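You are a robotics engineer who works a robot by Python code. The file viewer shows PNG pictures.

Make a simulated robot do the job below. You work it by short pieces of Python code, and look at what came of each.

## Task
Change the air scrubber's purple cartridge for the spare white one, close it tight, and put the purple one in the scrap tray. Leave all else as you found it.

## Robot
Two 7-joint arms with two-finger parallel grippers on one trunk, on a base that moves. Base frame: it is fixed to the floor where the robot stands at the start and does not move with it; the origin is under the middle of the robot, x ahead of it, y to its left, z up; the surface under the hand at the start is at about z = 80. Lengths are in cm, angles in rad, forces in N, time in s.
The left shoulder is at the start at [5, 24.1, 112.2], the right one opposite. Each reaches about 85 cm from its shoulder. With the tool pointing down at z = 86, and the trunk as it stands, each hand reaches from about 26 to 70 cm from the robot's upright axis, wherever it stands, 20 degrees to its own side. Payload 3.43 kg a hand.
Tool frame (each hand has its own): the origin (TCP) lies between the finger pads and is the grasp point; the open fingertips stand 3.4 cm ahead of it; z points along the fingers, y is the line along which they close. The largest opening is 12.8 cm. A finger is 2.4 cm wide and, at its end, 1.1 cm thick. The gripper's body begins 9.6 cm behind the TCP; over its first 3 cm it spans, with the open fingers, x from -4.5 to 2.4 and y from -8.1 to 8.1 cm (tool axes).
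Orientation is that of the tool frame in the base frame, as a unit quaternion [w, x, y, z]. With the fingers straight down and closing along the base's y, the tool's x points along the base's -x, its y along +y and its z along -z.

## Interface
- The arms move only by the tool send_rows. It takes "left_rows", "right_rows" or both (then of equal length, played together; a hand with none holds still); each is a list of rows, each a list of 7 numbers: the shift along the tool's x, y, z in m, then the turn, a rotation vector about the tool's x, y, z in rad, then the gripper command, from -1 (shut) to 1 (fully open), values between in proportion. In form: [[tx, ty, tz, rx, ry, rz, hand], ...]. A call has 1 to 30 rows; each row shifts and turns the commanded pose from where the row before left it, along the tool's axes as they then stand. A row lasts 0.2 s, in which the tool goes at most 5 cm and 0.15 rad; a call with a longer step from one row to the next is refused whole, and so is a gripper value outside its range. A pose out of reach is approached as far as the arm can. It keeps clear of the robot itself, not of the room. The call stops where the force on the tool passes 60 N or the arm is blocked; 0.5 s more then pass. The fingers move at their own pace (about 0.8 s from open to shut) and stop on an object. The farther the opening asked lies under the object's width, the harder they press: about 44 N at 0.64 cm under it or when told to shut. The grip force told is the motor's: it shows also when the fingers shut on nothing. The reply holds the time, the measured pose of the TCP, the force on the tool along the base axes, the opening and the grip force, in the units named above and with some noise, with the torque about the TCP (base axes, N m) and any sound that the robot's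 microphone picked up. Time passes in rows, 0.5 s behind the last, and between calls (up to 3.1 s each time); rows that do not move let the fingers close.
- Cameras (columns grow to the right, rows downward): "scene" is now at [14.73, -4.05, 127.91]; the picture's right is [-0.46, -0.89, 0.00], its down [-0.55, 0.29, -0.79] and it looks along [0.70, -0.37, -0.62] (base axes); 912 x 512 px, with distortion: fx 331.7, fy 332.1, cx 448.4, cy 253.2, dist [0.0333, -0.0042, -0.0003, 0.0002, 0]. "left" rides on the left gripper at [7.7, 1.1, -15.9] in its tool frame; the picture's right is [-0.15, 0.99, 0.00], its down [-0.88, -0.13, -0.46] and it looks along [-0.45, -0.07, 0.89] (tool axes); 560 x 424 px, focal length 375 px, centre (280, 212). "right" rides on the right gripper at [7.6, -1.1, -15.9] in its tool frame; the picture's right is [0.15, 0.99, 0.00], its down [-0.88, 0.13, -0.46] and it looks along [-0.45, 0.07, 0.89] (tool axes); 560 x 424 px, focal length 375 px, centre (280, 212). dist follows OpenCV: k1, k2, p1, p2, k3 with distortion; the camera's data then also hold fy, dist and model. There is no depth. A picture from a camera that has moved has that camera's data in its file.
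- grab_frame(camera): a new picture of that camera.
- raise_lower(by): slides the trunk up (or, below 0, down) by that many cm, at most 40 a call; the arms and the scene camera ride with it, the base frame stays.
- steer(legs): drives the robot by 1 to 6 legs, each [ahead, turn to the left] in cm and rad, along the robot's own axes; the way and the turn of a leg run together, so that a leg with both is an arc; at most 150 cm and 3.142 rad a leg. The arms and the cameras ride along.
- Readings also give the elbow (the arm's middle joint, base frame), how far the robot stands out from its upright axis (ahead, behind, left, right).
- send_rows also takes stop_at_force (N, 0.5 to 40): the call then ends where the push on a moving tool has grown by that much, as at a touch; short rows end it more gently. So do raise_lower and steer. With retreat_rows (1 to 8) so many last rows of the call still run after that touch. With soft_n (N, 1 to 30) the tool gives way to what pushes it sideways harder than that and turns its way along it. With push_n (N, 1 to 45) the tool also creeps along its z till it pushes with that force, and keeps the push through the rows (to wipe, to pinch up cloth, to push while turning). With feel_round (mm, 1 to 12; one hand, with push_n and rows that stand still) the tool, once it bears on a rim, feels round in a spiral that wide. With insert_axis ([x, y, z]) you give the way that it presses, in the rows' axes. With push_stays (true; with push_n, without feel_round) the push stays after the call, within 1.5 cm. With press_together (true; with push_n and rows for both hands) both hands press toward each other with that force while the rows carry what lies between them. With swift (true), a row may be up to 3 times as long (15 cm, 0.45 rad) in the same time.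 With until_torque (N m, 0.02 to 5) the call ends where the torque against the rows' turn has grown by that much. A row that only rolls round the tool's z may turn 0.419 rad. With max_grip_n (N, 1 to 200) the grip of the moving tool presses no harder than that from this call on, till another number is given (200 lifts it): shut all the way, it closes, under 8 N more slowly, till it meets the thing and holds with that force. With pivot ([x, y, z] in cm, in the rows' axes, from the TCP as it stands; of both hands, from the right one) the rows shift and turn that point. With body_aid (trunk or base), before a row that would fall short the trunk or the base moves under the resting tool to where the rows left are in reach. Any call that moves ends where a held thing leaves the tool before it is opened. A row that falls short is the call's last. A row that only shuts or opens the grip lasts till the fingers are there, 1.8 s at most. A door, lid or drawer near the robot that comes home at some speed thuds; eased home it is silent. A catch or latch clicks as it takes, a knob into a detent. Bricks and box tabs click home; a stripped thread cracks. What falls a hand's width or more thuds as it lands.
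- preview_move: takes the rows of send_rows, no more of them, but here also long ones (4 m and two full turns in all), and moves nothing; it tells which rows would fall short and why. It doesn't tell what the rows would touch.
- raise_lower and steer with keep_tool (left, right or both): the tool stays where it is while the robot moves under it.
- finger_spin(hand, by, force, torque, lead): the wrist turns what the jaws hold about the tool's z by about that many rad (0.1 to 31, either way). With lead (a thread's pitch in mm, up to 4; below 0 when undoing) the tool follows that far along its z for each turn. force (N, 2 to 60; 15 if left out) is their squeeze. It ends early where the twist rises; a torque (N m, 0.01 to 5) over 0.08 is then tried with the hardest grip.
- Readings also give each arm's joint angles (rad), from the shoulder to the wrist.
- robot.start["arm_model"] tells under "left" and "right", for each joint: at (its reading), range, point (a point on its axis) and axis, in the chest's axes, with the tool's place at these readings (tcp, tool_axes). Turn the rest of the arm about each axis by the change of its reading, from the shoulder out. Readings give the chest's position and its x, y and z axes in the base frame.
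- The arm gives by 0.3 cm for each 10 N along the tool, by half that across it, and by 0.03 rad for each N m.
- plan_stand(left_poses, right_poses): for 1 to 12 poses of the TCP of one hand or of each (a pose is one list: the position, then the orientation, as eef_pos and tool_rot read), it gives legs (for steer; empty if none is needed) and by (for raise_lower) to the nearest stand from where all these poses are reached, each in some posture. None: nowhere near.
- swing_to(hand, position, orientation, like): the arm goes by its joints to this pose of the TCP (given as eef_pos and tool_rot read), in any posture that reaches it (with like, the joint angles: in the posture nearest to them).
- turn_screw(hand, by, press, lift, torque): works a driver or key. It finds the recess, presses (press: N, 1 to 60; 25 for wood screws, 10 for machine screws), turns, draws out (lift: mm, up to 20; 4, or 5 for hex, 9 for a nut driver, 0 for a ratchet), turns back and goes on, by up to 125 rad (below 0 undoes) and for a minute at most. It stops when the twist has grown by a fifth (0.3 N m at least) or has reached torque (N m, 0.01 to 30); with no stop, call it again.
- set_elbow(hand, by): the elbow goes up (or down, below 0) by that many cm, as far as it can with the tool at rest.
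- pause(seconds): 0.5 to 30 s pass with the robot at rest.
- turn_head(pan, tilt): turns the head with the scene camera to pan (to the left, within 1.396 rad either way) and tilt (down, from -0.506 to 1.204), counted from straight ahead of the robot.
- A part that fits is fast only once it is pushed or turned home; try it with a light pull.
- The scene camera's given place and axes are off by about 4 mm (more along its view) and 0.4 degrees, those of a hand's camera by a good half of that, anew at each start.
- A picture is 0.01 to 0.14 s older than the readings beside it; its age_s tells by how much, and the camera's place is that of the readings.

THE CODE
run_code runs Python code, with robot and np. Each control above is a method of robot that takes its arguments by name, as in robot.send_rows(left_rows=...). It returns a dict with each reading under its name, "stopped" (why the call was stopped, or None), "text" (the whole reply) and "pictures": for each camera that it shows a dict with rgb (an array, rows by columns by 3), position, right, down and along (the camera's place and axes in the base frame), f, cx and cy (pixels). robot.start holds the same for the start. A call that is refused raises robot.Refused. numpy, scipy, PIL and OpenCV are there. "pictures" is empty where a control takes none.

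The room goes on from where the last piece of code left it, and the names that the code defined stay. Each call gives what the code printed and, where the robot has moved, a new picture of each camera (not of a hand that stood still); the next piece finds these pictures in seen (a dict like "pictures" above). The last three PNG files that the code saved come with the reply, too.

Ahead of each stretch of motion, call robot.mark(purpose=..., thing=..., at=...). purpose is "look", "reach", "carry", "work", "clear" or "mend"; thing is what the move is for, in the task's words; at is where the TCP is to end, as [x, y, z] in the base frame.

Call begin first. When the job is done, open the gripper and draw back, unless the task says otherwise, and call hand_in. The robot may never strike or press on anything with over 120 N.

Request:
begin()

```text
The code runs in /workdir/runs/start0.
t: 0.0
left_eef_pos: [44.0, 1.28, 107.77]
left_tool_rot: [0.001, 0.0, 1.0, 0.0]
left_wrist_force: [-0.6, -0.5, 0.4]
left_moment: [0.0, 0.01, -0.02]
left_grip_width: 12.79
left_grasp_force: 0.0
left_joint angles: [1.934, 0.201, -1.438, 1.408, -1.244, 1.82, -1.869]
left_elbow: [33.49, 28.4, 123.52]
right_eef_pos: [33.55, -38.14, 108.41]
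right_tool_rot: [0.0, 0.001, 1.0, 0.0]
right_wrist_force: [-0.3, -0.4, -0.5]
right_moment: [-0.02, 0.0, 0.0]
right_grip_width: 12.82
right_grasp_force: 0.0
right_joint angles: [-0.094, 1.965, 0.527, 1.95, -1.038, 1.784, -2.578]
right_elbow: [7.89, -52.24, 124.98]
trunk travel left (down, up): [-29.3, 10.8]
robot x, y, heading: [0.08, 0.02, -0.001]
stands out: [48.5, 28.0, 34.5, 59.5]
chest position: [-0.03, 0.05, 112.26]
chest axes: [[1.0, 0.0, 0.0], [0.0, 1.0, 0.0], [0.0, 0.0, 1.0]]
head pan, tilt: [-0.482, 0.663]
at 0 s; pictures: scene, right, left
```

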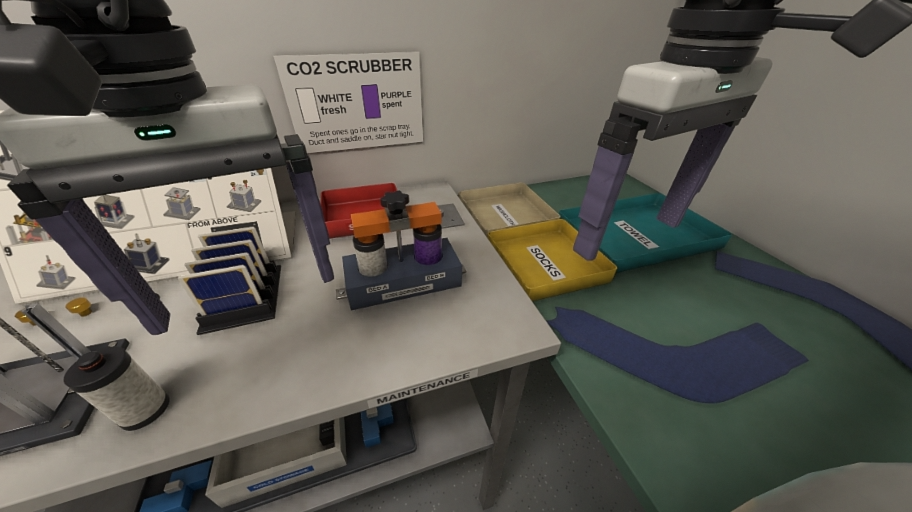

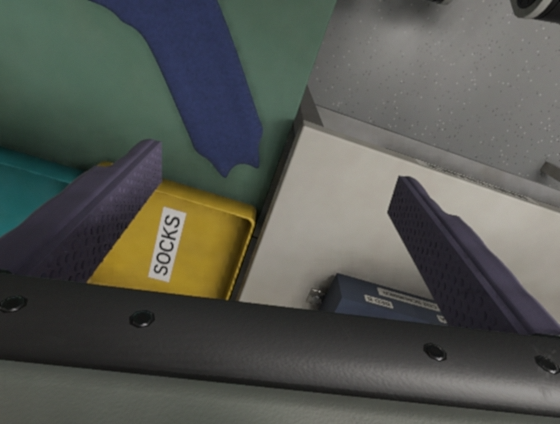

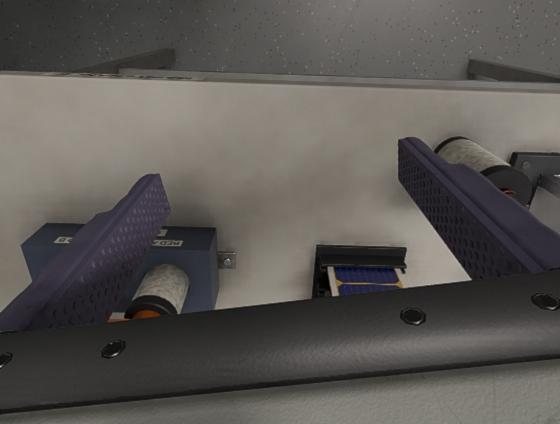

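```python
from PIL import Image
import cv2, json
print(robot.start.keys())
P=robot.start['pictures']
for k,v in P.items():
    print(k,{a:(b if a!='rgb' else b.shape) for a,b in v.items()})
def crop(p,box,s,name):
    im=Image.fromarray(p['rgb']).crop(box)
    im=im.resize((int(im.width*s),int(im.height*s)),Image.BICUBIC); im.save(name)
crop(P['scene'],(310,160,490,320),6,'a.png')
crop(P['scene'],(0,260,240,460),5,'b.png')
crop(P['scene'],(260,40,440,160),5,'c.png')
print(robot.start['arm_model'])
```

```text
dict_keys(['stopped', 'text', 't', 'left_eef_pos', 'left_tool_rot', 'left_wrist_force', 'left_moment', 'left_grip_width', 'left_grasp_force', 'left_joint angles', 'left_elbow', 'right_eef_pos', 'right_tool_rot', 'right_wrist_force', 'right_moment', 'right_grip_width', 'right_grasp_force', 'right_joint angles', 'right_elbow', 'trunk travel left (down, up)', 'robot x, y, heading', 'stands out', 'chest position', 'chest axes', 'head pan, tilt', 'pictures', 'arm_model'])
scene {'position': array([ 14.73,  -4.05, 127.91]), 'right': array([-0.4638, -0.8859,  0.    ]), 'down': array([-0.5456,  0.2856, -0.7879]), 'along': array([ 0.698 , -0.3654, -0.6158]), 'f': 331.7, 'cx': 448.4, 'cy': 253.2, 'fy': 332.1, 'dist': array([ 0.0333, -0.0042, -0.0003,  0.0002,  0.    ]), 'model': 'radial', 'age_s': 0.039, 'rgb': (512, 912, 3)}
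right {'position': array([ 25.8 , -39.43, 124.63]), 'right': array([-0.1448,  0.9894,  0.001 ]), 'down': array([0.8809, 0.1285, 0.4555]), 'along': array([ 0.4505,  0.0668, -0.8902]), 'f': 374.7, 'cx': 280.0, 'cy': 212.0, 'age_s': 0.032, 'rgb': (424, 560, 3)}
left {'position': array([ 36.37,   2.43, 123.58]), 'right': array([ 1.462e-01,  9.893e-01, -4.000e-04]), 'down': array([ 0.8802, -0.1298,  0.4566]), 'along': array([ 0.4516, -0.0672, -0.8897]), 'f': 374.7, 'cx': 280.0, 'cy': 212.0, 'age_s': 0.048, 'rgb': (424, 560, 3)}
{'left': {'at': [1.9333, 0.20071, -1.4385, 1.40813, -1.24512, 1.81968, -1.8689], 'range': [[-1.15192, 2.96706], [-0.40143, 2.56563], [-2.56563, 2.56563], [0.03491, 2.51327], [-2.86234, 2.86234], [-2.00713, 2.00713], [-3.00197, 3.00197]], 'point': [[5.0, 17.68, 0.0], [5.0, 24.12, 0.0], [13.52, 25.97, 3.23], [33.68, 28.35, 11.16], [38.17, 20.17, 14.15], [43.98, 1.27, 19.19], [43.99, 1.27, 13.69]], 'axis': [[0.0, -1.0, 0.0], [-0.3546, 0.0, 0.935], [-0.9162, -0.1993, -0.3475], [0.3761, -0.1292, -0.9175], [-0.2845, 0.9263, -0.2471], [0.9558, 0.294, 0.0016], [-0.0018, 0.0003, 1.0]], 'slides': [False, False, False, False, False, False, False], 'tcp': [44.02, 1.26, -4.41], 'tool_axes': [[-1.0, -0.0003, -0.0018], [-0.0003, 1.0, -0.0003], [0.0018, -0.0003, -1.0]]}, 'right': {'at': [-0.09477, 1.96542, 0.52761, 1.95006, -1.03795, 1.78408, -2.57715], 'range': [[-1.15192, 2.96706], [-0.40143, 2.56563], [-2.56563, 2.56563], [0.03491, 2.51327], [-2.86234, 2.86234], [-2.00713, 2.00713], [-3.00197, 3.00197]], 'point': [[5.0, -17.67, 0.0], [5.0, -24.11, 0.0], [5.34, -32.7, 3.56], [7.94, -52.35, 12.63], [16.61, -48.91, 15.66], [33.46, -38.27, 19.98], [33.47, -38.27, 14.48]], 'axis': [[0.0, -1.0, 0.0], [-0.9955, 0.0, 0.0946], [0.0364, -0.9232, 0.3827], [-0.4257, 0.3322, 0.8417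], [0.8264, 0.5216, 0.2121], [-0.5338, 0.8456, -0.0001], [0.0004, 0.0002, -1.0]], 'slides': [False, False, False, False, False, False, False], 'tcp': [33.47, -38.26, -3.62], 'tool_axes': [[-1.0, 0.0015, -0.0004], [0.0015, 1.0, 0.0002], [0.0004, 0.0002, -1.0]]}}
at 0 s; pictures: a.png, b.png, c.png
```

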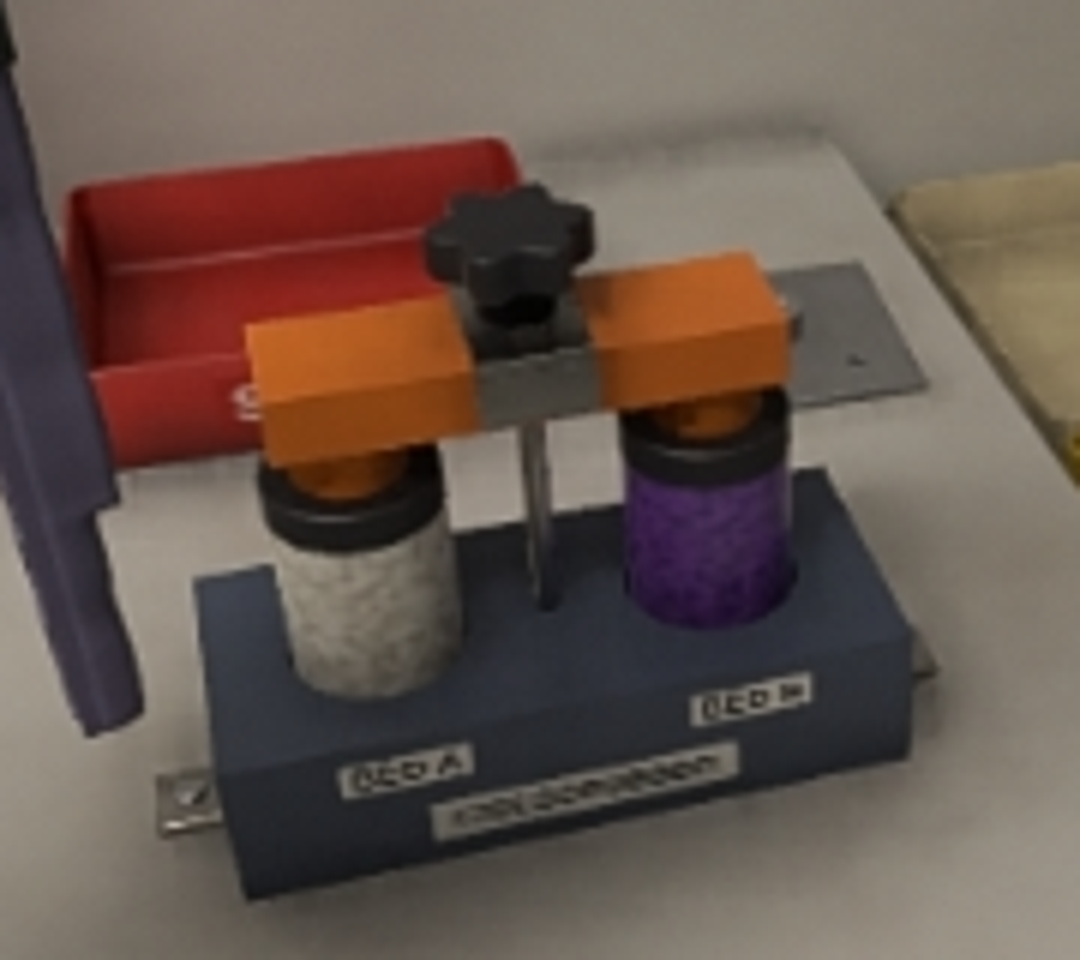

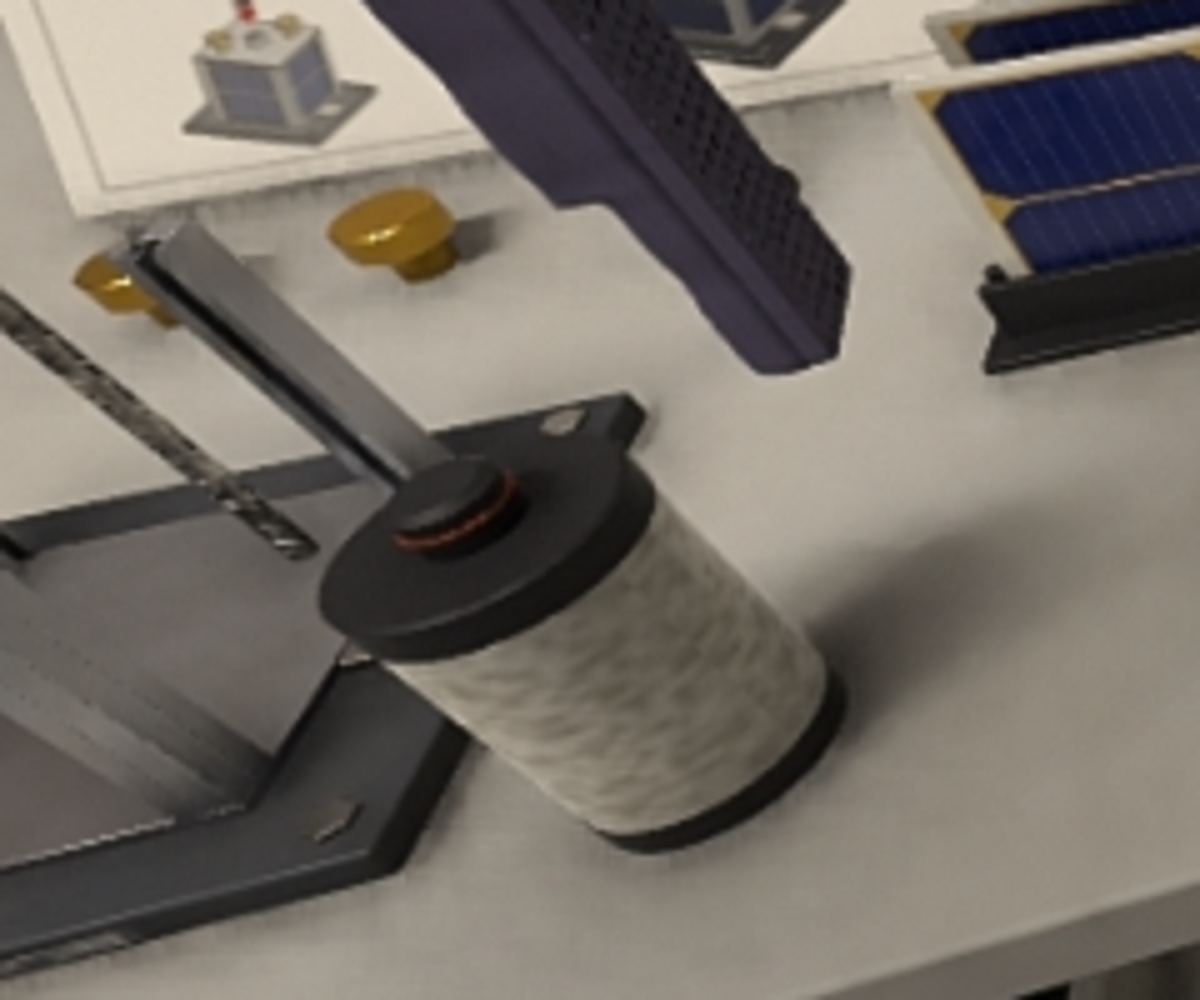

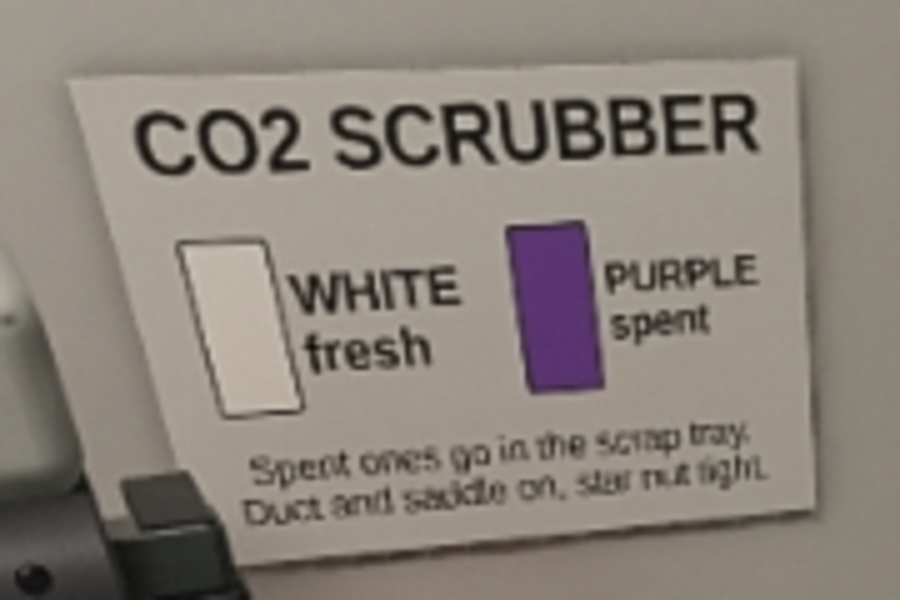

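```python
from scipy.spatial.transform import Rotation as Rot
np.set_printoptions(precision=2,suppress=True,linewidth=160)
def Kd(p):
    K=np.array([[p['f'],0,p['cx']],[0,p.get('fy',p['f']),p['cy']],[0,0,1.]])
    return K,np.array(p.get('dist',np.zeros(5)),float)
def Rc(p): return np.array([p['right'],p['down'],p['along']],float).T
def ray(p,u,v):
    K,d=Kd(p)
    n=cv2.undistortPoints(np.array([[[u,v]]],float),K,d)[0,0]
    r=Rc(p)@np.array([n[0],n[1],1.]); return np.array(p['position'],float),r/np.linalg.norm(r)
def atz(p,u,v,z):
    o,r=ray(p,u,v); return o+r*(z-o[2])/r[2]
def atx(p,u,v,x):
    o,r=ray(p,u,v); return o+r*(x-o[0])/r[0]
def proj(p,X):
    K,d=Kd(p); X=np.atleast_2d(np.array(X,float))
    c=(X-p['position'])@Rc(p)
    uv,_=cv2.projectPoints(c,np.zeros(3),np.zeros(3),K,d); return uv[:,0]
def tri(obs):
    A=np.zeros((3,3));b=np.zeros(3);rs=[]
    for p,u,v in obs:
        o,r=ray(p,u,v);M=np.eye(3)-np.outer(r,r);A+=M;b+=M@o;rs.append((o,M))
    X=np.linalg.solve(A,b);return X,[round(float(np.linalg.norm(M@(X-o))),2) for o,M in rs]
def grab(cam,n=6):
    fs=[]
    for i in range(n):
        r=robot.grab_frame(camera=cam); p=r['pictures'][cam]; fs.append(p['rgb'].astype(float))
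    p=dict(p);p['rgb']=np.clip(np.mean(fs,0)+.5,0,255).astype(np.uint8);return p
from PIL import ImageDraw
def zoom(p,box,s,name,pts=None,lines=None,gamma=1.0,step=10):
    a=p['rgb']
    if gamma!=1: a=(255*(a/255.)**gamma).astype(np.uint8)
    im=Image.fromarray(a).crop(box); im=im.resize((int(im.width*s),int(im.height*s)),Image.BICUBIC)
    d=ImageDraw.Draw(im)
    T=lambda u,v:((u-box[0]+.5)*s,(v-box[1]+.5)*s)
    for u in range(-(-box[0]//step)*step,box[2],step):
        x,_=T(u,0); d.line([(x,0),(x,7)],fill=(255,255,0)); d.text((x+2,7),str(u),fill=(255,255,0))
    for v in range(-(-box[1]//step)*step,box[3],step):
        _,y=T(0,v); d.line([(0,y),(7,y)],fill=(255,255,0)); d.text((9,y-5),str(v),fill=(255,255,0))
    if pts is not None:
        for u,v in proj(p,pts):
            x,y=T(u,v); d.ellipse([x-2,y-2,x+2,y+2],outline=(0,255,0))
    if lines is not None:
        for L in lines:
            d.line([T(u,v) for u,v in proj(p,L)],fill=(0,255,255),width=1)
    im.save(name)
S0=grab('scene');L0=grab('left');R0=grab('right')
print(S0['position'],L0['position'])
zoom(S0,(325,180,475,315),7,'a.png',gamma=.7)
zoom(L0,(10,200,250,340),5,'b.png',gamma=.7)
zoom(R0,(290,250,460,340),6,'c.png',gamma=.7)
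```

```text
[ 14.73  -4.05 127.91] [ 36.37   2.43 123.58]
at 0 s; pictures: a.png, b.png, c.png
```

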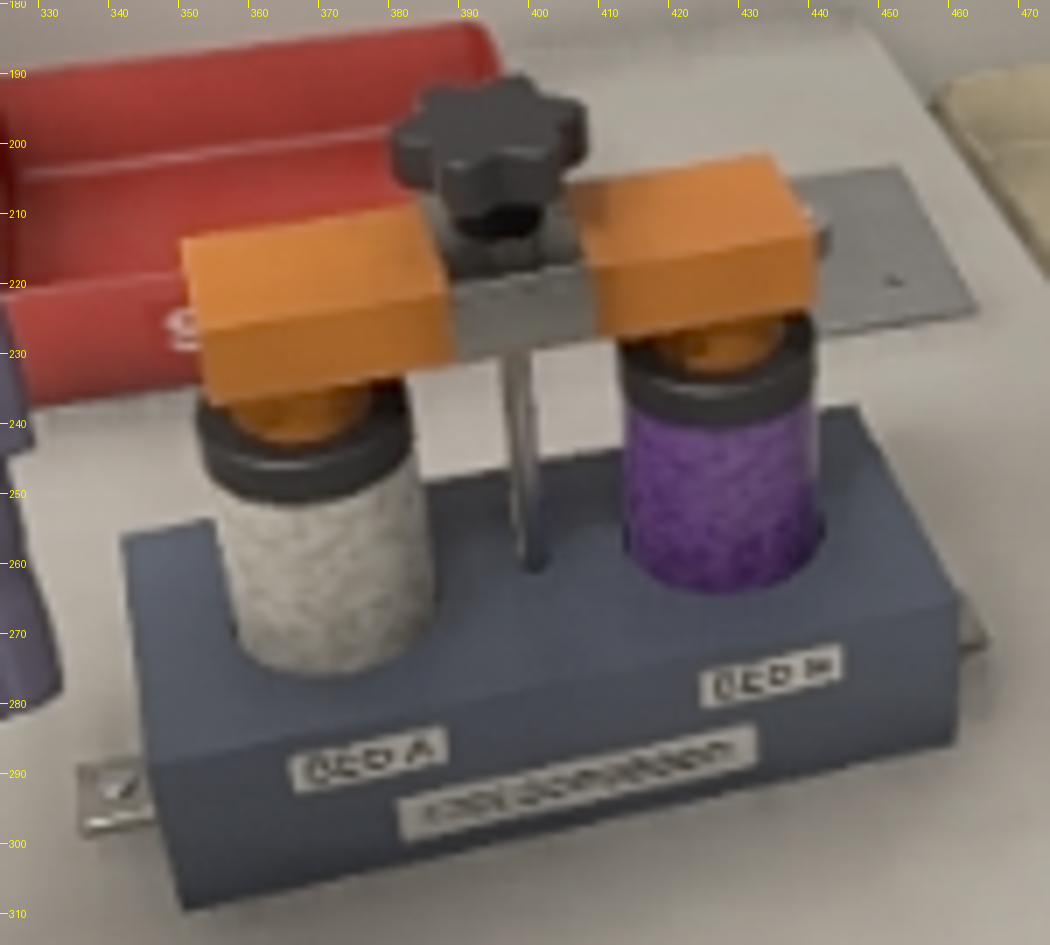

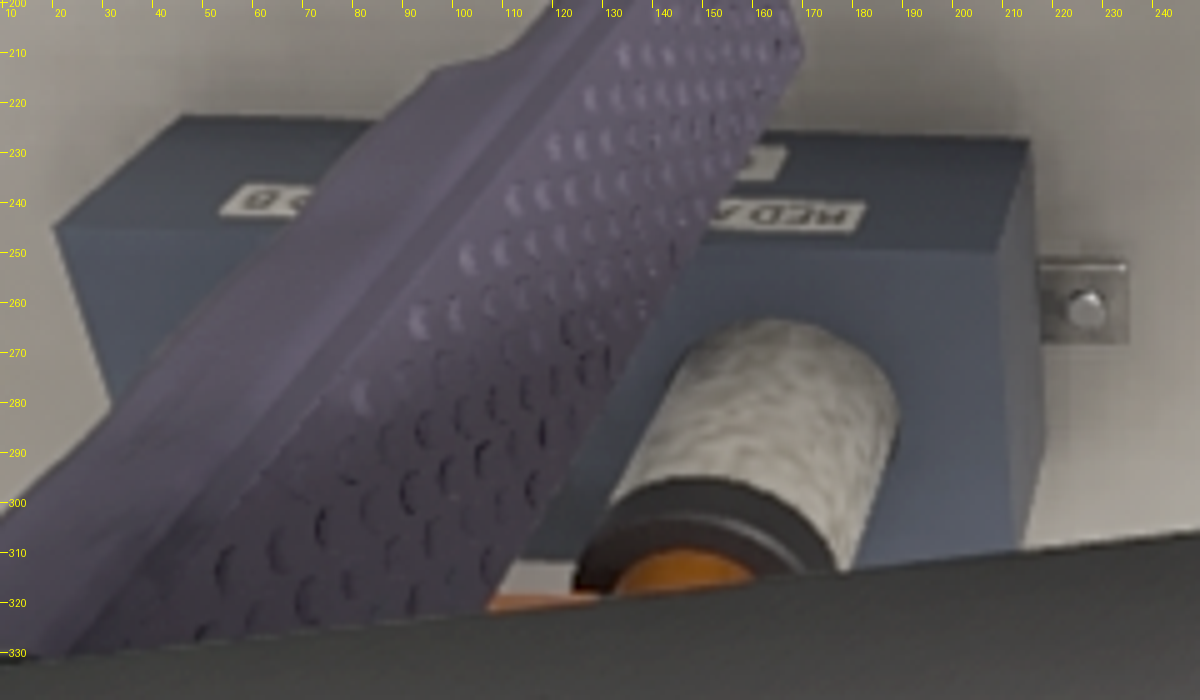

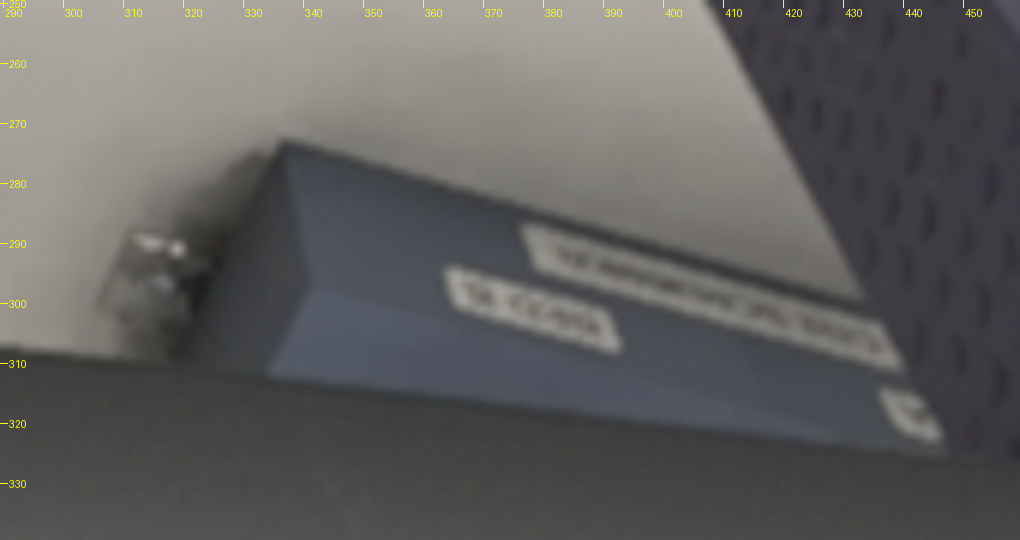

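```python
FBR=tri([(S0,461,285.5),(L0,46,222.5),(R0,336.3,272.5)]);FTR=tri([(S0,461.5,265),(L0,20,245),(R0,341,296.5)])
FBL=tri([(S0,350.5,309.7),(L0,215.5,227.5)]);FTL=tri([(S0,345.7,289),(L0,209,250)])
print(FBR,FTR,FBL,FTL,sep='\n')
print('bolt',tri([(S0,341.8,292.5),(L0,227,261)]))
zt=85
for n,uv in dict(BL=(342,256),BR=(447,237.5),FL=(345.7,289),FR=(461.5,265),rod=(400.7,260.3),A=(372.5,267.3),B=(428,255)).items():
    print(n,atz(S0,*uv,zt))
zoom(S0,(40,320,200,450),6,'a.png',gamma=.7)
zoom(L0,(400,110,560,240),6,'b.png',gamma=.7)
zoom(S0,(0,150,600,512),2,'c.png',gamma=.8,step=50)
```

```text
(array([ 53.62, -27.68,  84.81]), [0.54, 0.39, 0.23])
(array([ 53.67, -27.75,  89.67]), [0.59, 0.4, 0.26])
(array([55.67, -7.46, 86.85]), [0.37, 0.37])
(array([55.73, -7.49, 91.44]), [0.3, 0.3])
bolt (array([60.21, -7.12, 86.98]), [0.36, 0.36])
BL [72.76 -9.55 85.  ]
BR [ 68.56 -31.87  85.  ]
FL [62.66 -7.81 85.  ]
FR [ 58.74 -30.06  85.  ]
rod [ 65.8  -19.78  85.  ]
A [ 66.34 -14.02  85.  ]
B [ 64.8  -25.46  85.  ]
at 0 s; pictures: a.png, b.png, c.png
```

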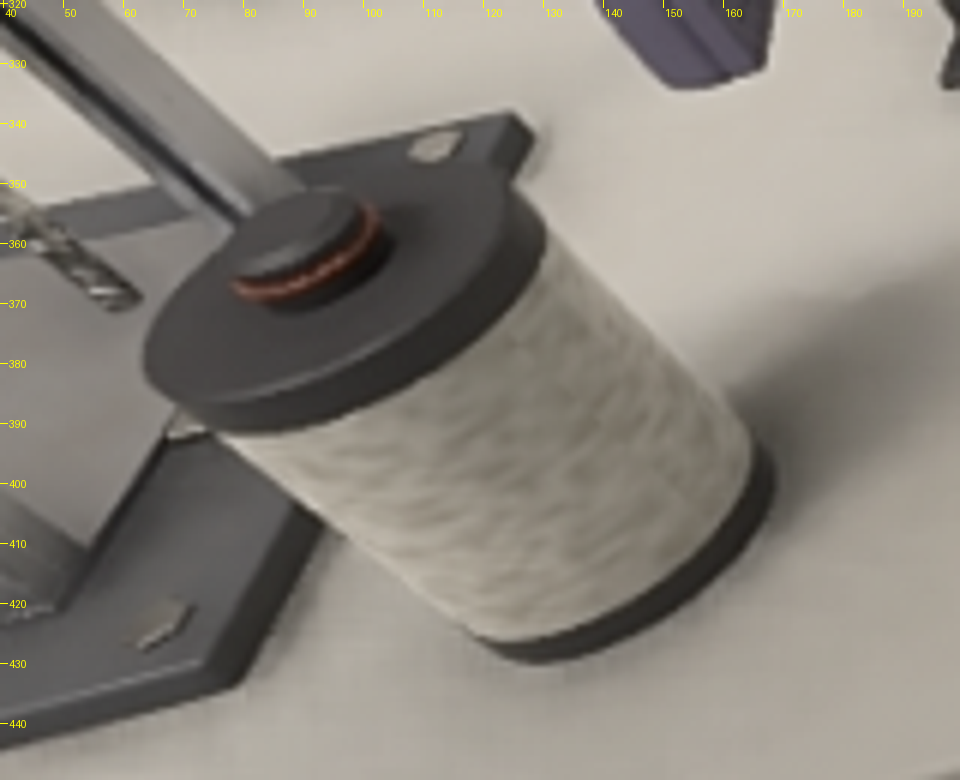

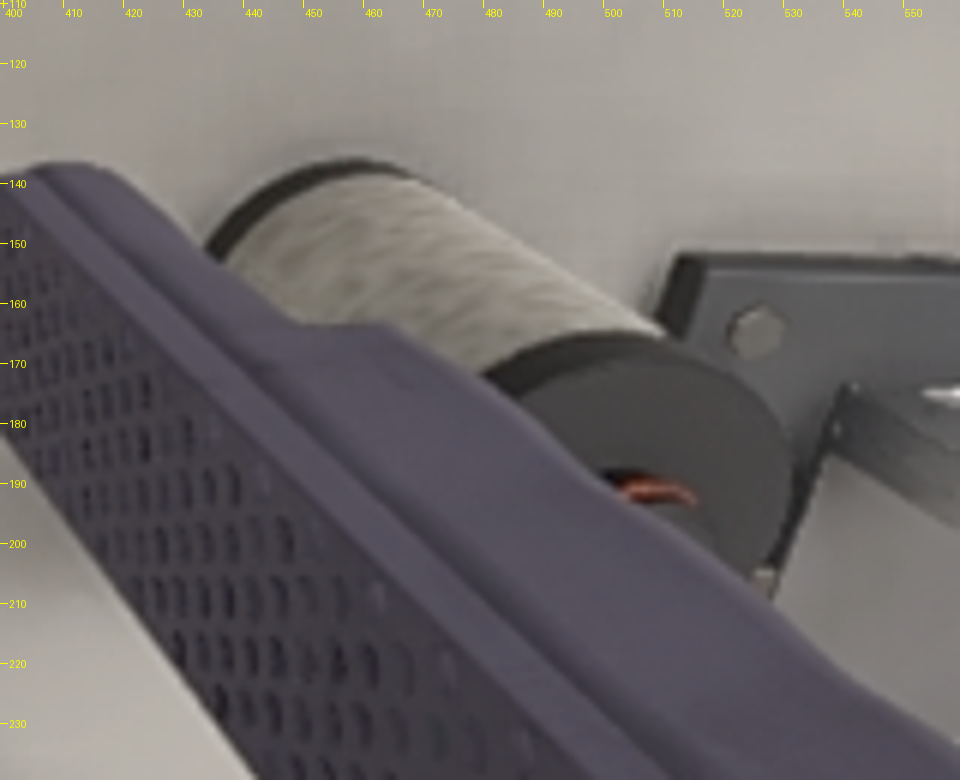

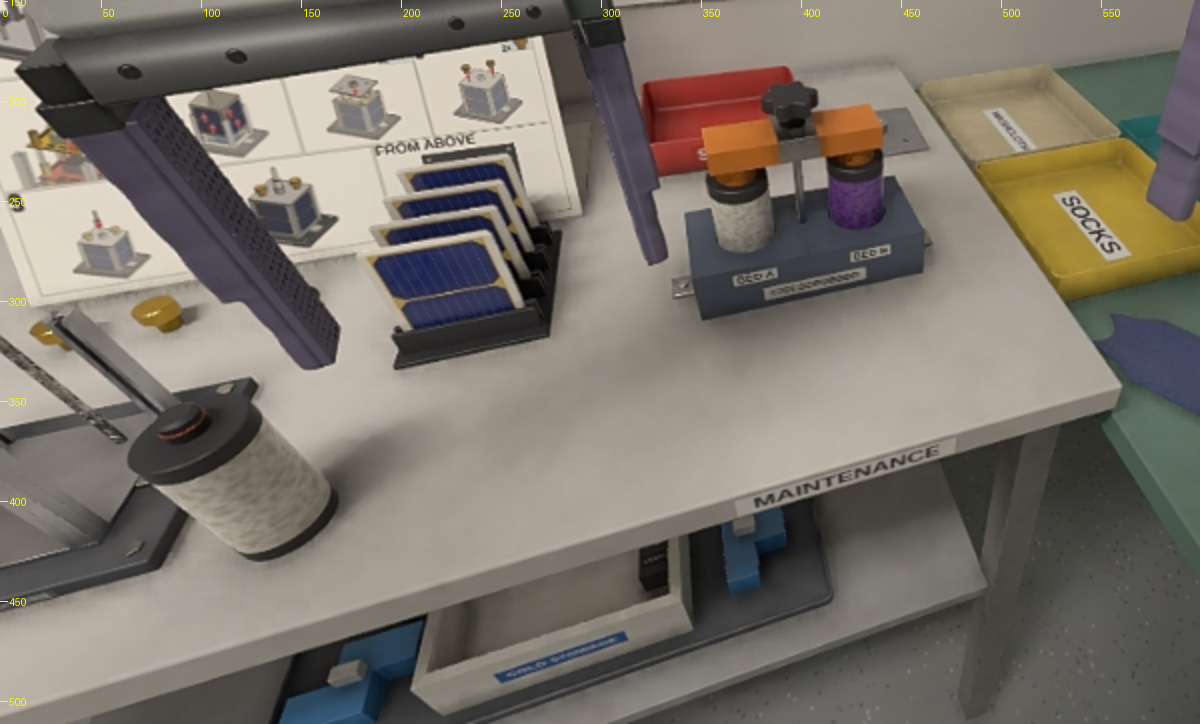

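```python
zoom(S0,(360,290,600,420),5,'a.png',gamma=.8)
zoom(R0,(200,90,560,230),3.5,'b.png',gamma=.8,step=20)
zoom(L0,(0,50,240,110),5,'c.png',gamma=.8)
```

```text
at 0 s; pictures: a.png, b.png, c.png
```

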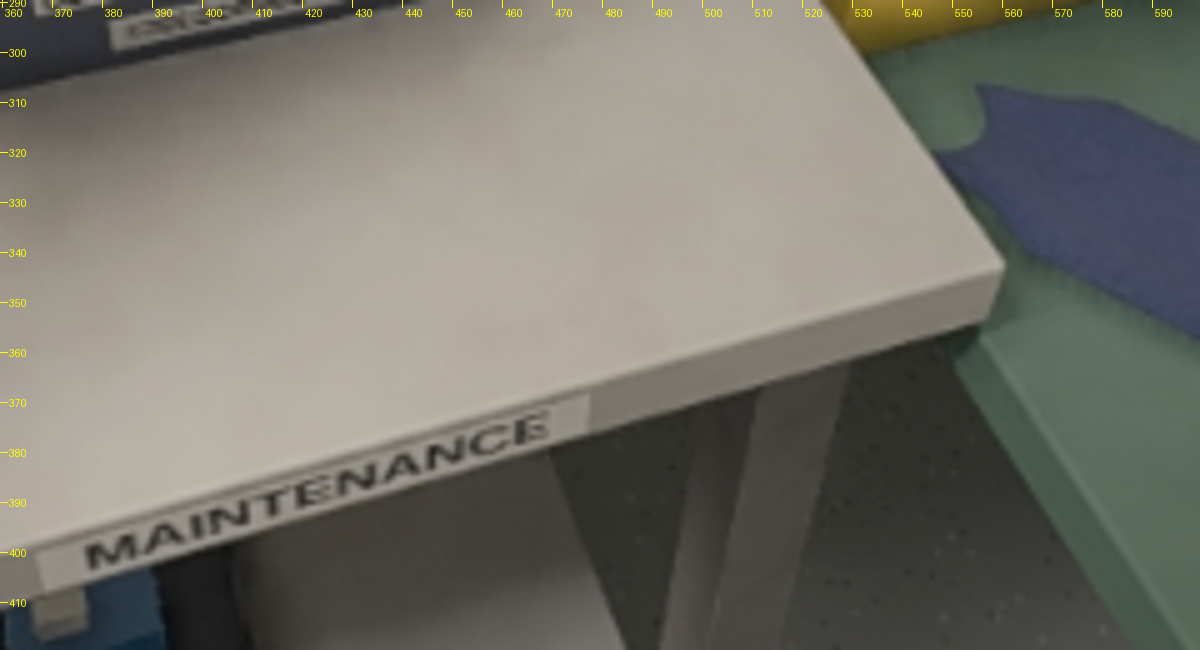

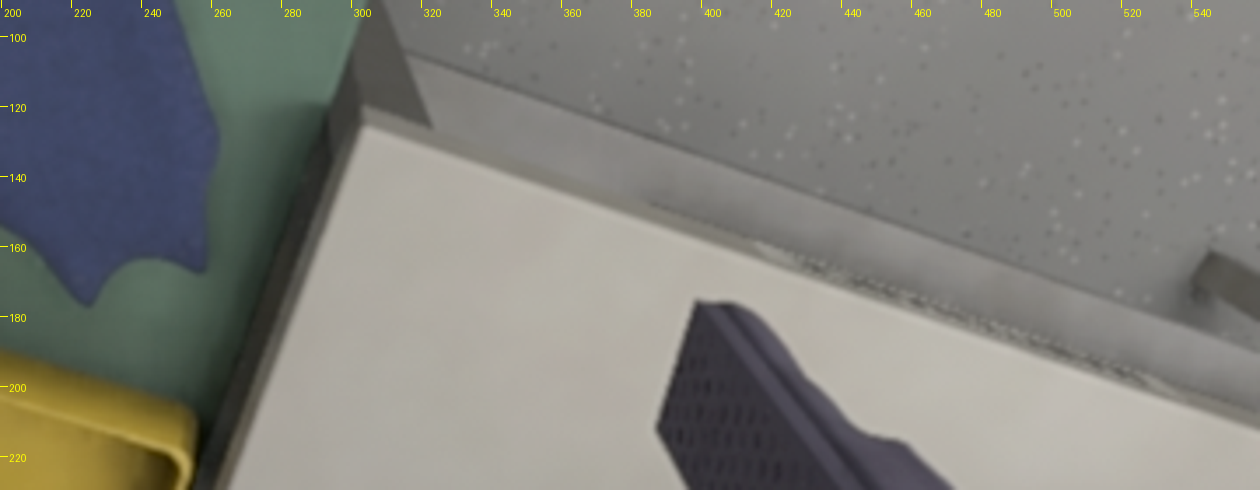

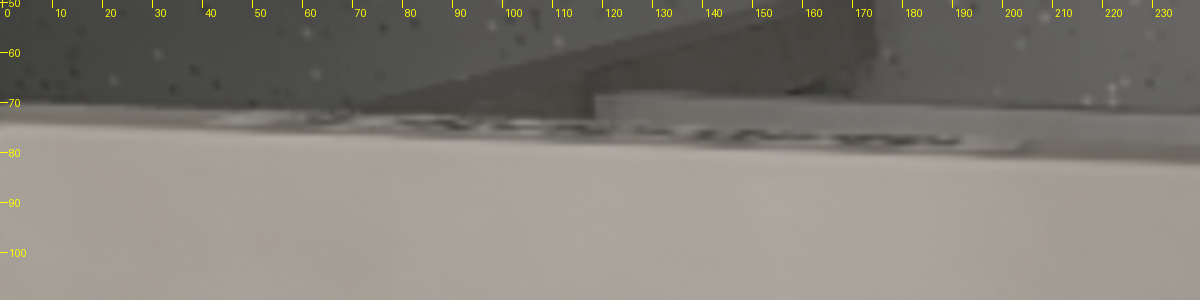

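```python
zoom(S0,(170,215,300,345),7,'a.png',gamma=.6)
zoom(L0,(300,230,430,310),8,'b.png',gamma=.6)
zoom(S0,(375,185,425,240),18,'c.png',gamma=.55,step=5)
```

```text
at 0 s; pictures: a.png, b.png, c.png
```

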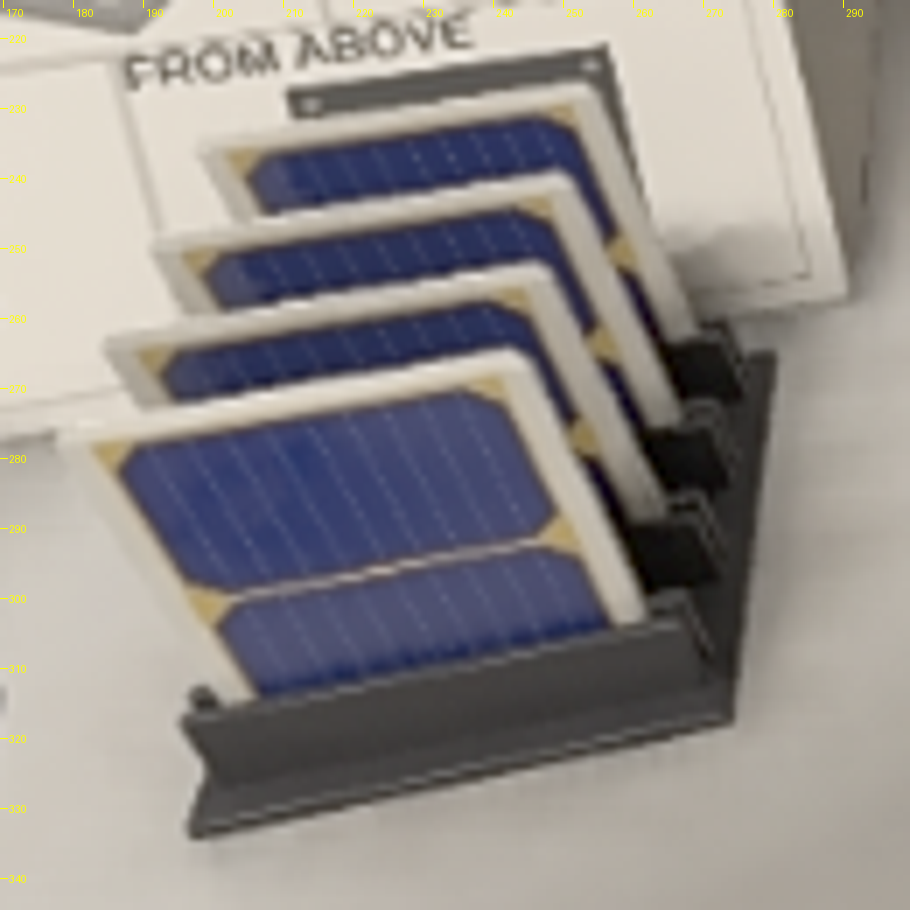

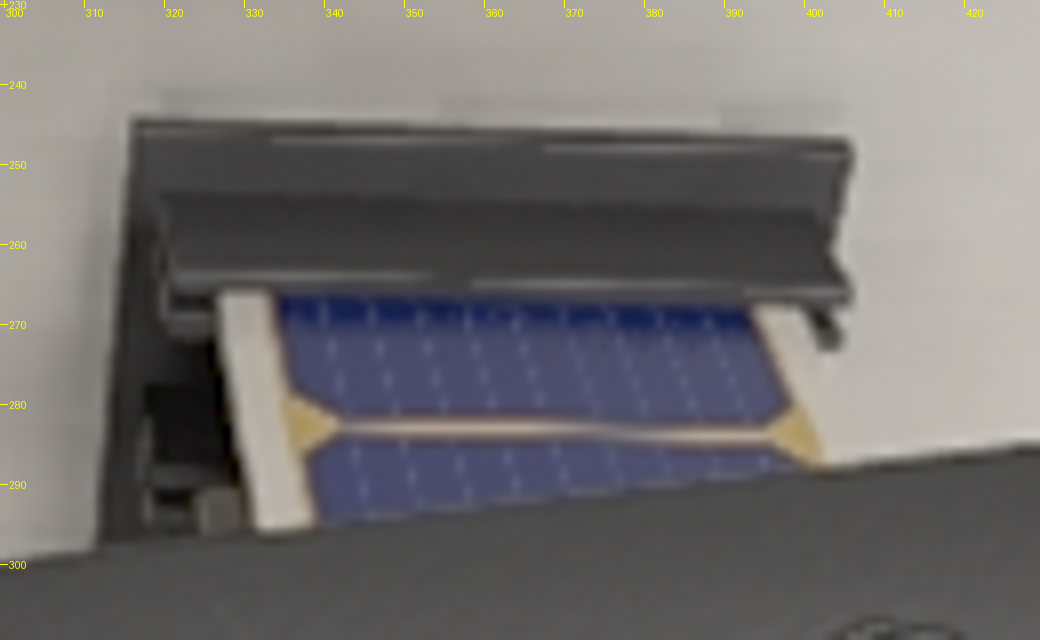

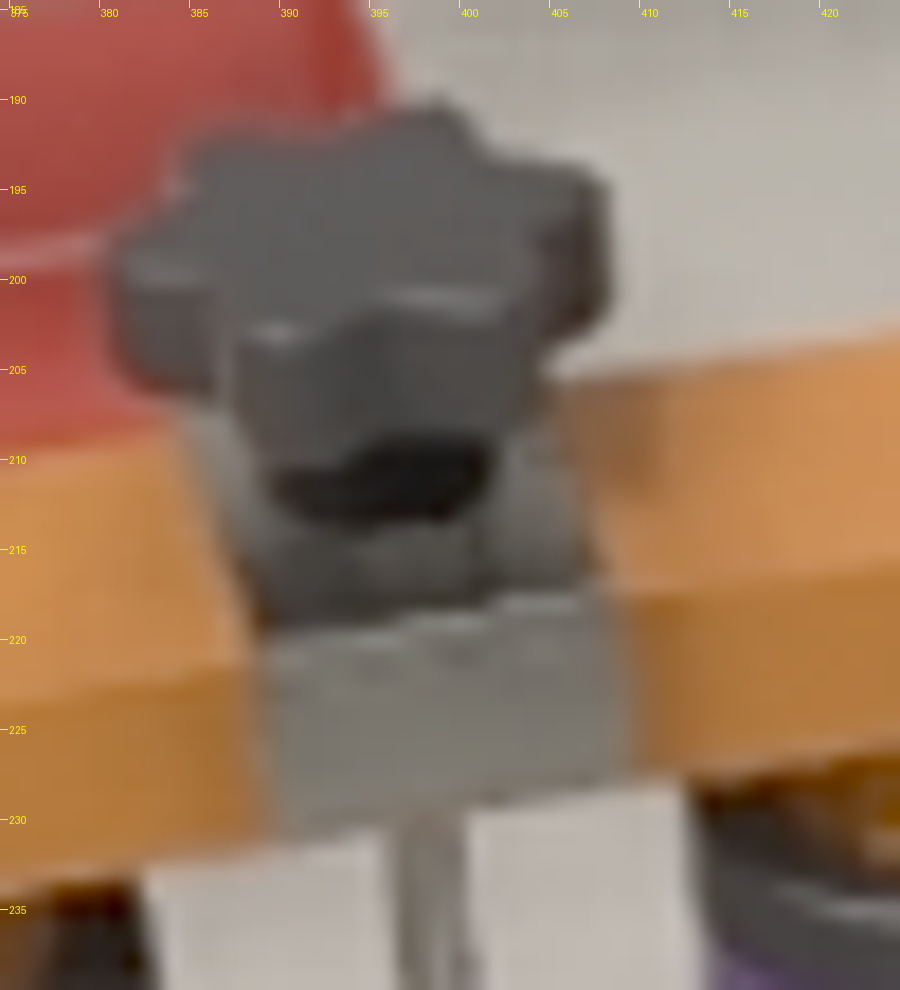

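```python
from scipy.optimize import least_squares
S0['cam']='scene';L0['cam']='left';R0['cam']='right'
CAL={c:np.zeros(6) for c in ['scene','left','right']}
def cor(p,c=None):
    c=CAL[p['cam']] if c is None else c
    R=Rc(p); U,_,Vt=np.linalg.svd(R);R=U@Vt
    q=dict(p); q['position']=p['position']+R@c[:3]; R2=R@Rot.from_rotvec(c[3:]).as_matrix()
    q['right'],q['down'],q['along']=R2.T; return q
def W(m,a,b,z):
    c,s=np.cos(m['yaw']),np.sin(m['yaw'])
    return np.array([m['x']+c*a-s*b,m['y']+s*a+c*b,m['z']+z])
M=dict(x=59,y=-18,z=85.3,yaw=-.13,hl=10,hw=4.5,h=4.8)
MP=dict(FBR=lambda m:W(m,-m['hw'],-m['hl'],0),FTR=lambda m:W(m,-m['hw'],-m['hl'],m['h']),FBL=lambda m:W(m,-m['hw'],m['hl'],0),FTL=lambda m:W(m,-m['hw'],m['hl'],m['h']),
 BTL=lambda m:W(m,m['hw'],m['hl'],m['h']),BTR=lambda m:W(m,m['hw'],-m['hl'],m['h']),BBL=lambda m:W(m,m['hw'],m['hl'],0))
OBS=[(S0,'FBR',461,285.7),(L0,'FBR',46,222.5),(R0,'FBR',336.3,272.5),(S0,'FTR',461.5,265),(L0,'FTR',20,245),(R0,'FTR',341,296.5),
(S0,'FBL',350.5,309.7),(L0,'FBL',215.5,227.5),(S0,'FTL',345.7,289),(L0,'FTL',209,250),(S0,'BTL',341.8,256),(S0,'BTR',447,237.3),
(S0,'bolt',341.8,292.5),(L0,'bolt',227,261),(S0,'T_c',560.8,342.3),(R0,'T_c',303.5,124.7),
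(S0,'T_r1',274.3,318),(L0,'T_r1',316,244.2),(S0,'T_r2',196.5,334.8),(L0,'T_r2',405.8,246.6),
(S0,'g1',249.8,291),(L0,'g1',337.8,282.6),(S0,'g2',199,301),(L0,'g2',399.3,283.7),
(S0,'sock',554.7,306.3),(R0,'sock',224.5,177.5),(S0,'b2',66.7,423.5),(L0,'b2',525.5,164.8),(S0,'T_p',79,433.5),(L0,'T_p',512.5,151.7)]
def BA(OBS,M,MP,extra=None,verbose=True):
    names=sorted({o[1] for o in OBS if o[1] not in MP}); mk=list(M); cams=list(CAL)
    X0=[tri([(cor(o[0]),o[2],o[3]) for o in OBS if o[1]==n])[0] for n in names]
    x0=np.r_[np.concatenate([CAL[c] for c in cams]),[M[k] for k in mk],np.ravel(X0)]
    def un(x):
        C={c:x[6*i:6*i+6] for i,c in enumerate(cams)}; m=dict(zip(mk,x[18:18+len(mk)])); X=dict(zip(names,x[18+len(mk):].reshape(-1,3)));return C,m,X
    def f(x):
        C,m,X=un(x);r=[]
        for p,n,u,v in OBS:
            r+=list((proj(cor(p,C[p['cam']]),MP[n](m) if n in MP else X[n])[0]-[u,v])/.6)
        for c in cams:
            k=1 if c=='scene' else .55
            r+=list(C[c][:3]/(k*np.array([.3,.3,.5])))+list(C[c][3:]/(k*.006))
        for n in names:
            if n.startswith('T_'): r.append((X[n][2]-m['z'])/.05)
        if extra: r+=list(extra(C,m,X))
        return np.array(r)
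    s=least_squares(f,x0,loss='soft_l1',f_scale=2); C,m,X=un(s.x)
    sd=np.sqrt(np.diag(np.linalg.pinv(s.jac.T@s.jac)))
    if verbose:
        print({k:(round(m[k],3),round(sd[18+i],2)) for i,k in enumerate(mk)})
        for c in cams: print(c,C[c][:3],np.degrees(C[c][3:]))
        print([(o[0]['cam'][0],o[1],round(float(np.linalg.norm(s.fun[2*i:2*i+2])*.6),1)) for i,o in enumerate(OBS)])
    return C,m,X
C,m,X=BA(OBS,M,MP);print(X)
```

```text
{'x': (np.float64(59.679), np.float64(0.28)), 'y': (np.float64(-18.914), np.float64(0.16)), 'z': (np.float64(84.867), np.float64(0.34)), 'yaw': (np.float64(-0.179), np.float64(0.0)), 'hl': (np.float64(10.015), np.float64(0.07)), 'hw': (np.float64(4.482), np.float64(0.09)), 'h': (np.float64(4.894), np.float64(0.08))}
scene [ 0.37 -0.03  0.43] [ 0.03  0.46 -0.1 ]
left [ 0.08  0.03 -0.03] [-0.05  0.02 -0.04]
right [ 0.03 -0.01 -0.02] [ 0.04  0.   -0.  ]
[('s', 'FBR', 0.3), ('l', 'FBR', 0.3), ('r', 'FBR', 0.6), ('s', 'FTR', 0.4), ('l', 'FTR', 0.2), ('r', 'FTR', 0.5), ('s', 'FBL', 0.1), ('l', 'FBL', 0.2), ('s', 'FTL', 0.3), ('l', 'FTL', 0.3), ('s', 'BTL', 0.1), ('s', 'BTR', 0.4), ('s', 'bolt', 0.1), ('l', 'bolt', 0.1), ('s', 'T_c', 0.1), ('r', 'T_c', 0.1), ('s', 'T_r1', 0.1), ('l', 'T_r1', 0.1), ('s', 'T_r2', 0.3), ('l', 'T_r2', 0.3), ('s', 'g1', 0.1), ('l', 'g1', 0.1), ('s', 'g2', 0.2), ('l', 'g2', 0.2), ('s', 'sock', 0.1), ('r', 'sock', 0.1), ('s', 'b2', 0.3), ('l', 'b2', 0.4), ('s', 'T_p', 0.2), ('l', 'T_p', 0.2)]
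{'T_c': array([ 35.19, -35.45,  84.87]), 'T_p': array([52.54, 25.37, 84.87]), 'T_r1': array([61.1 ,  3.3 , 84.87]), 'T_r2': array([63.03, 14.14, 84.87]), 'b2': array([53.71, 26.17, 86.06]), 'bolt': array([62.  , -7.96, 84.77]), 'g1': array([62.98,  5.07, 90.28]), 'g2': array([64.11, 11.81, 90.29]), 'sock': array([ 44.4 , -43.78,  80.1 ])}
at 0 s; pictures: none, as the robot has not moved
```

```python
CAL=C;M=m
s0=cor(S0);l0=cor(L0);r0=cor(R0)
def loc(X,m=None):
    m=m or M;c,s=np.cos(m['yaw']),np.sin(m['yaw']);d=np.array(X)-[m['x'],m['y'],m['z']]
    return np.array([c*d[0]+s*d[1],-s*d[0]+c*d[1],d[2]])
def ata(p,u,v,a):
    o,r=ray(p,u,v);lo=loc(o);lr=loc(o+r)-lo;return lo+lr*(a-lo[0])/lr[0]
# duct top corners
M.update(dw=1.8,dl=7.5,dz=14,dh=2)
MP.update(dFL=lambda m:W(m,-m['dw'],m['dl'],m['dz']),dFR=lambda m:W(m,-m['dw'],-m['dl'],m['dz']),dBL=lambda m:W(m,m['dw'],m['dl'],m['dz']),dBR=lambda m:W(m,m['dw'],-m['dl'],m['dz']),
 eFL=lambda m:W(m,-m['dw'],m['dl'],m['dz']-m['dh']),eFR=lambda m:W(m,-m['dw'],-m['dl'],m['dz']-m['dh']))
OBS+=[(S0,'dBL',350.4,213.5),(S0,'dBR',434.6,201.3),(S0,'dFL',353,227),(S0,'dFR',441,212.7),(S0,'eFL',354.6,237.3),(S0,'eFR',441,223)]
C,m,X=BA(OBS,M,MP);CAL=C;M=m;s0=cor(S0);l0=cor(L0)
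for n,uv in dict(nuttop=(393.7,196.7),nutL=(380.3,199),nutR=(408.3,195),rod=(400.7,260.3),AcapL=(352.5,240),AcapR=(383,237),BcapL=(412.8,229),BcapR=(440.8,226)).items(): print(n,ata(s0,*uv,0))
for n,uv in dict(sadL=(388.3,220),sadR=(408.3,217),sadLb=(390,231.5)).items(): print(n,ata(s0,*uv,-M['dw']-.2))
def circ(c,r,n=40):
    t=np.linspace(0,2*np.pi,n);return np.array(c)+r*np.c_[np.cos(t),np.sin(t),0*t]
ls=[circ(W(M,0,b,z),r) for b in(-5.2,5.2) for z,r in((M['h'],2.4),(10,2.45),(11.2,2.45))]
zoom(s0,(325,180,475,315),7,'a.png',gamma=.7,lines=ls)
print('spare',tri([(s0,94.3,368),(l0,505,191)]),atz(s0,143,410,M['z']))
for n,uv,z in [('trayBL',(320.5,190.5),89.5),('trayBR',(394,182),89.5),('trayFL',(323,222),89.5),('trayFLb',(328,238),85),('plate1',(464,224.5),85),('plate2',(452.7,203),85),('tblBR',(447,182),85),('card',(291,257),85),('rack',(280,265),85)]: print(n,atz(s0,*uv,z),loc(atz(s0,*uv,z)))
```

```text
{'x': (np.float64(59.677), np.float64(0.28)), 'y': (np.float64(-18.915), np.float64(0.16)), 'z': (np.float64(84.867), np.float64(0.34)), 'yaw': (np.float64(-0.179), np.float64(0.0)), 'hl': (np.float64(10.015), np.float64(0.07)), 'hw': (np.float64(4.481), np.float64(0.09)), 'h': (np.float64(4.894), np.float64(0.08)), 'dw': (np.float64(1.997), np.float64(0.09)), 'dl': (np.float64(7.003), np.float64(0.07)), 'dz': (np.float64(14.774), np.float64(0.14)), 'dh': (np.float64(1.942), np.float64(0.11))}
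scene [ 0.36 -0.03  0.43] [ 0.03  0.47 -0.11]
left [ 0.08  0.02 -0.03] [-0.05  0.02 -0.04]
right [ 0.03 -0.02 -0.02] [ 0.04  0.   -0.01]
[('s', 'FBR', 0.3), ('l', 'FBR', 0.3), ('r', 'FBR', 0.6), ('s', 'FTR', 0.4), ('l', 'FTR', 0.2), ('r', 'FTR', 0.5), ('s', 'FBL', 0.2), ('l', 'FBL', 0.2), ('s', 'FTL', 0.3), ('l', 'FTL', 0.3), ('s', 'BTL', 0.1), ('s', 'BTR', 0.4), ('s', 'bolt', 0.1), ('l', 'bolt', 0.1), ('s', 'T_c', 0.1), ('r', 'T_c', 0.1), ('s', 'T_r1', 0.1), ('l', 'T_r1', 0.1), ('s', 'T_r2', 0.3), ('l', 'T_r2', 0.3), ('s', 'g1', 0.1), ('l', 'g1', 0.1), ('s', 'g2', 0.2), ('l', 'g2', 0.2), ('s', 'sock', 0.1), ('r', 'sock', 0.1), ('s', 'b2', 0.3), ('l', 'b2', 0.4), ('s', 'T_p', 0.2), ('l', 'T_p', 0.2), ('s', 'dBL', 0.2), ('s', 'dBR', 0.2), ('s', 'dFL', 0.4), ('s', 'dFR', 0.1), ('s', 'eFL', 0.2), ('s', 'eFR', 0.2)]
nuttop [ 0.    0.09 17.78]
nutL [ 0.    2.18 17.71]
nutR [ 0.   -2.23 17.72]
rod [0.   0.05 4.98]
AcapL [ 0.    7.49 11.05]
AcapR [ 0.    2.58 10.63]
BcapL [-0.   -2.55 11.22]
BcapR [ 0.   -7.53 10.87]
sadL [-2.2   1.59 15.12]
sadR [-2.2  -1.56 15.09]
sadLb [-2.2   1.55 12.96]
spare (array([51.81, 19.16, 94.84]), [0.13, 0.13]) [52.46 19.33 84.87]
trayBL [ 94.19 -11.64  89.5 ] [32.67 13.29  4.63]
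trayBR [ 90.55 -29.17  89.5 ] [32.2  -4.6   4.63]
trayFL [79.54 -9.24 89.5 ] [17.83 13.05  4.63]
trayFLb [80.05 -9.41 85.  ] [18.36 12.97  0.13]
plate1 [ 71.02 -38.78  85.  ] [ 14.69 -17.53   0.13]
plate2 [ 81.16 -41.27  85.  ] [ 25.12 -18.18   0.13]
tblBR [ 92.57 -45.6   85.  ] [ 37.11 -20.41   0.13]
card [76.7  -1.36 85.  ] [13.63 20.3   0.13]
rack [75.02  0.88 85.  ] [11.58 22.21  0.13]
at 0 s; pictures: a.png
```

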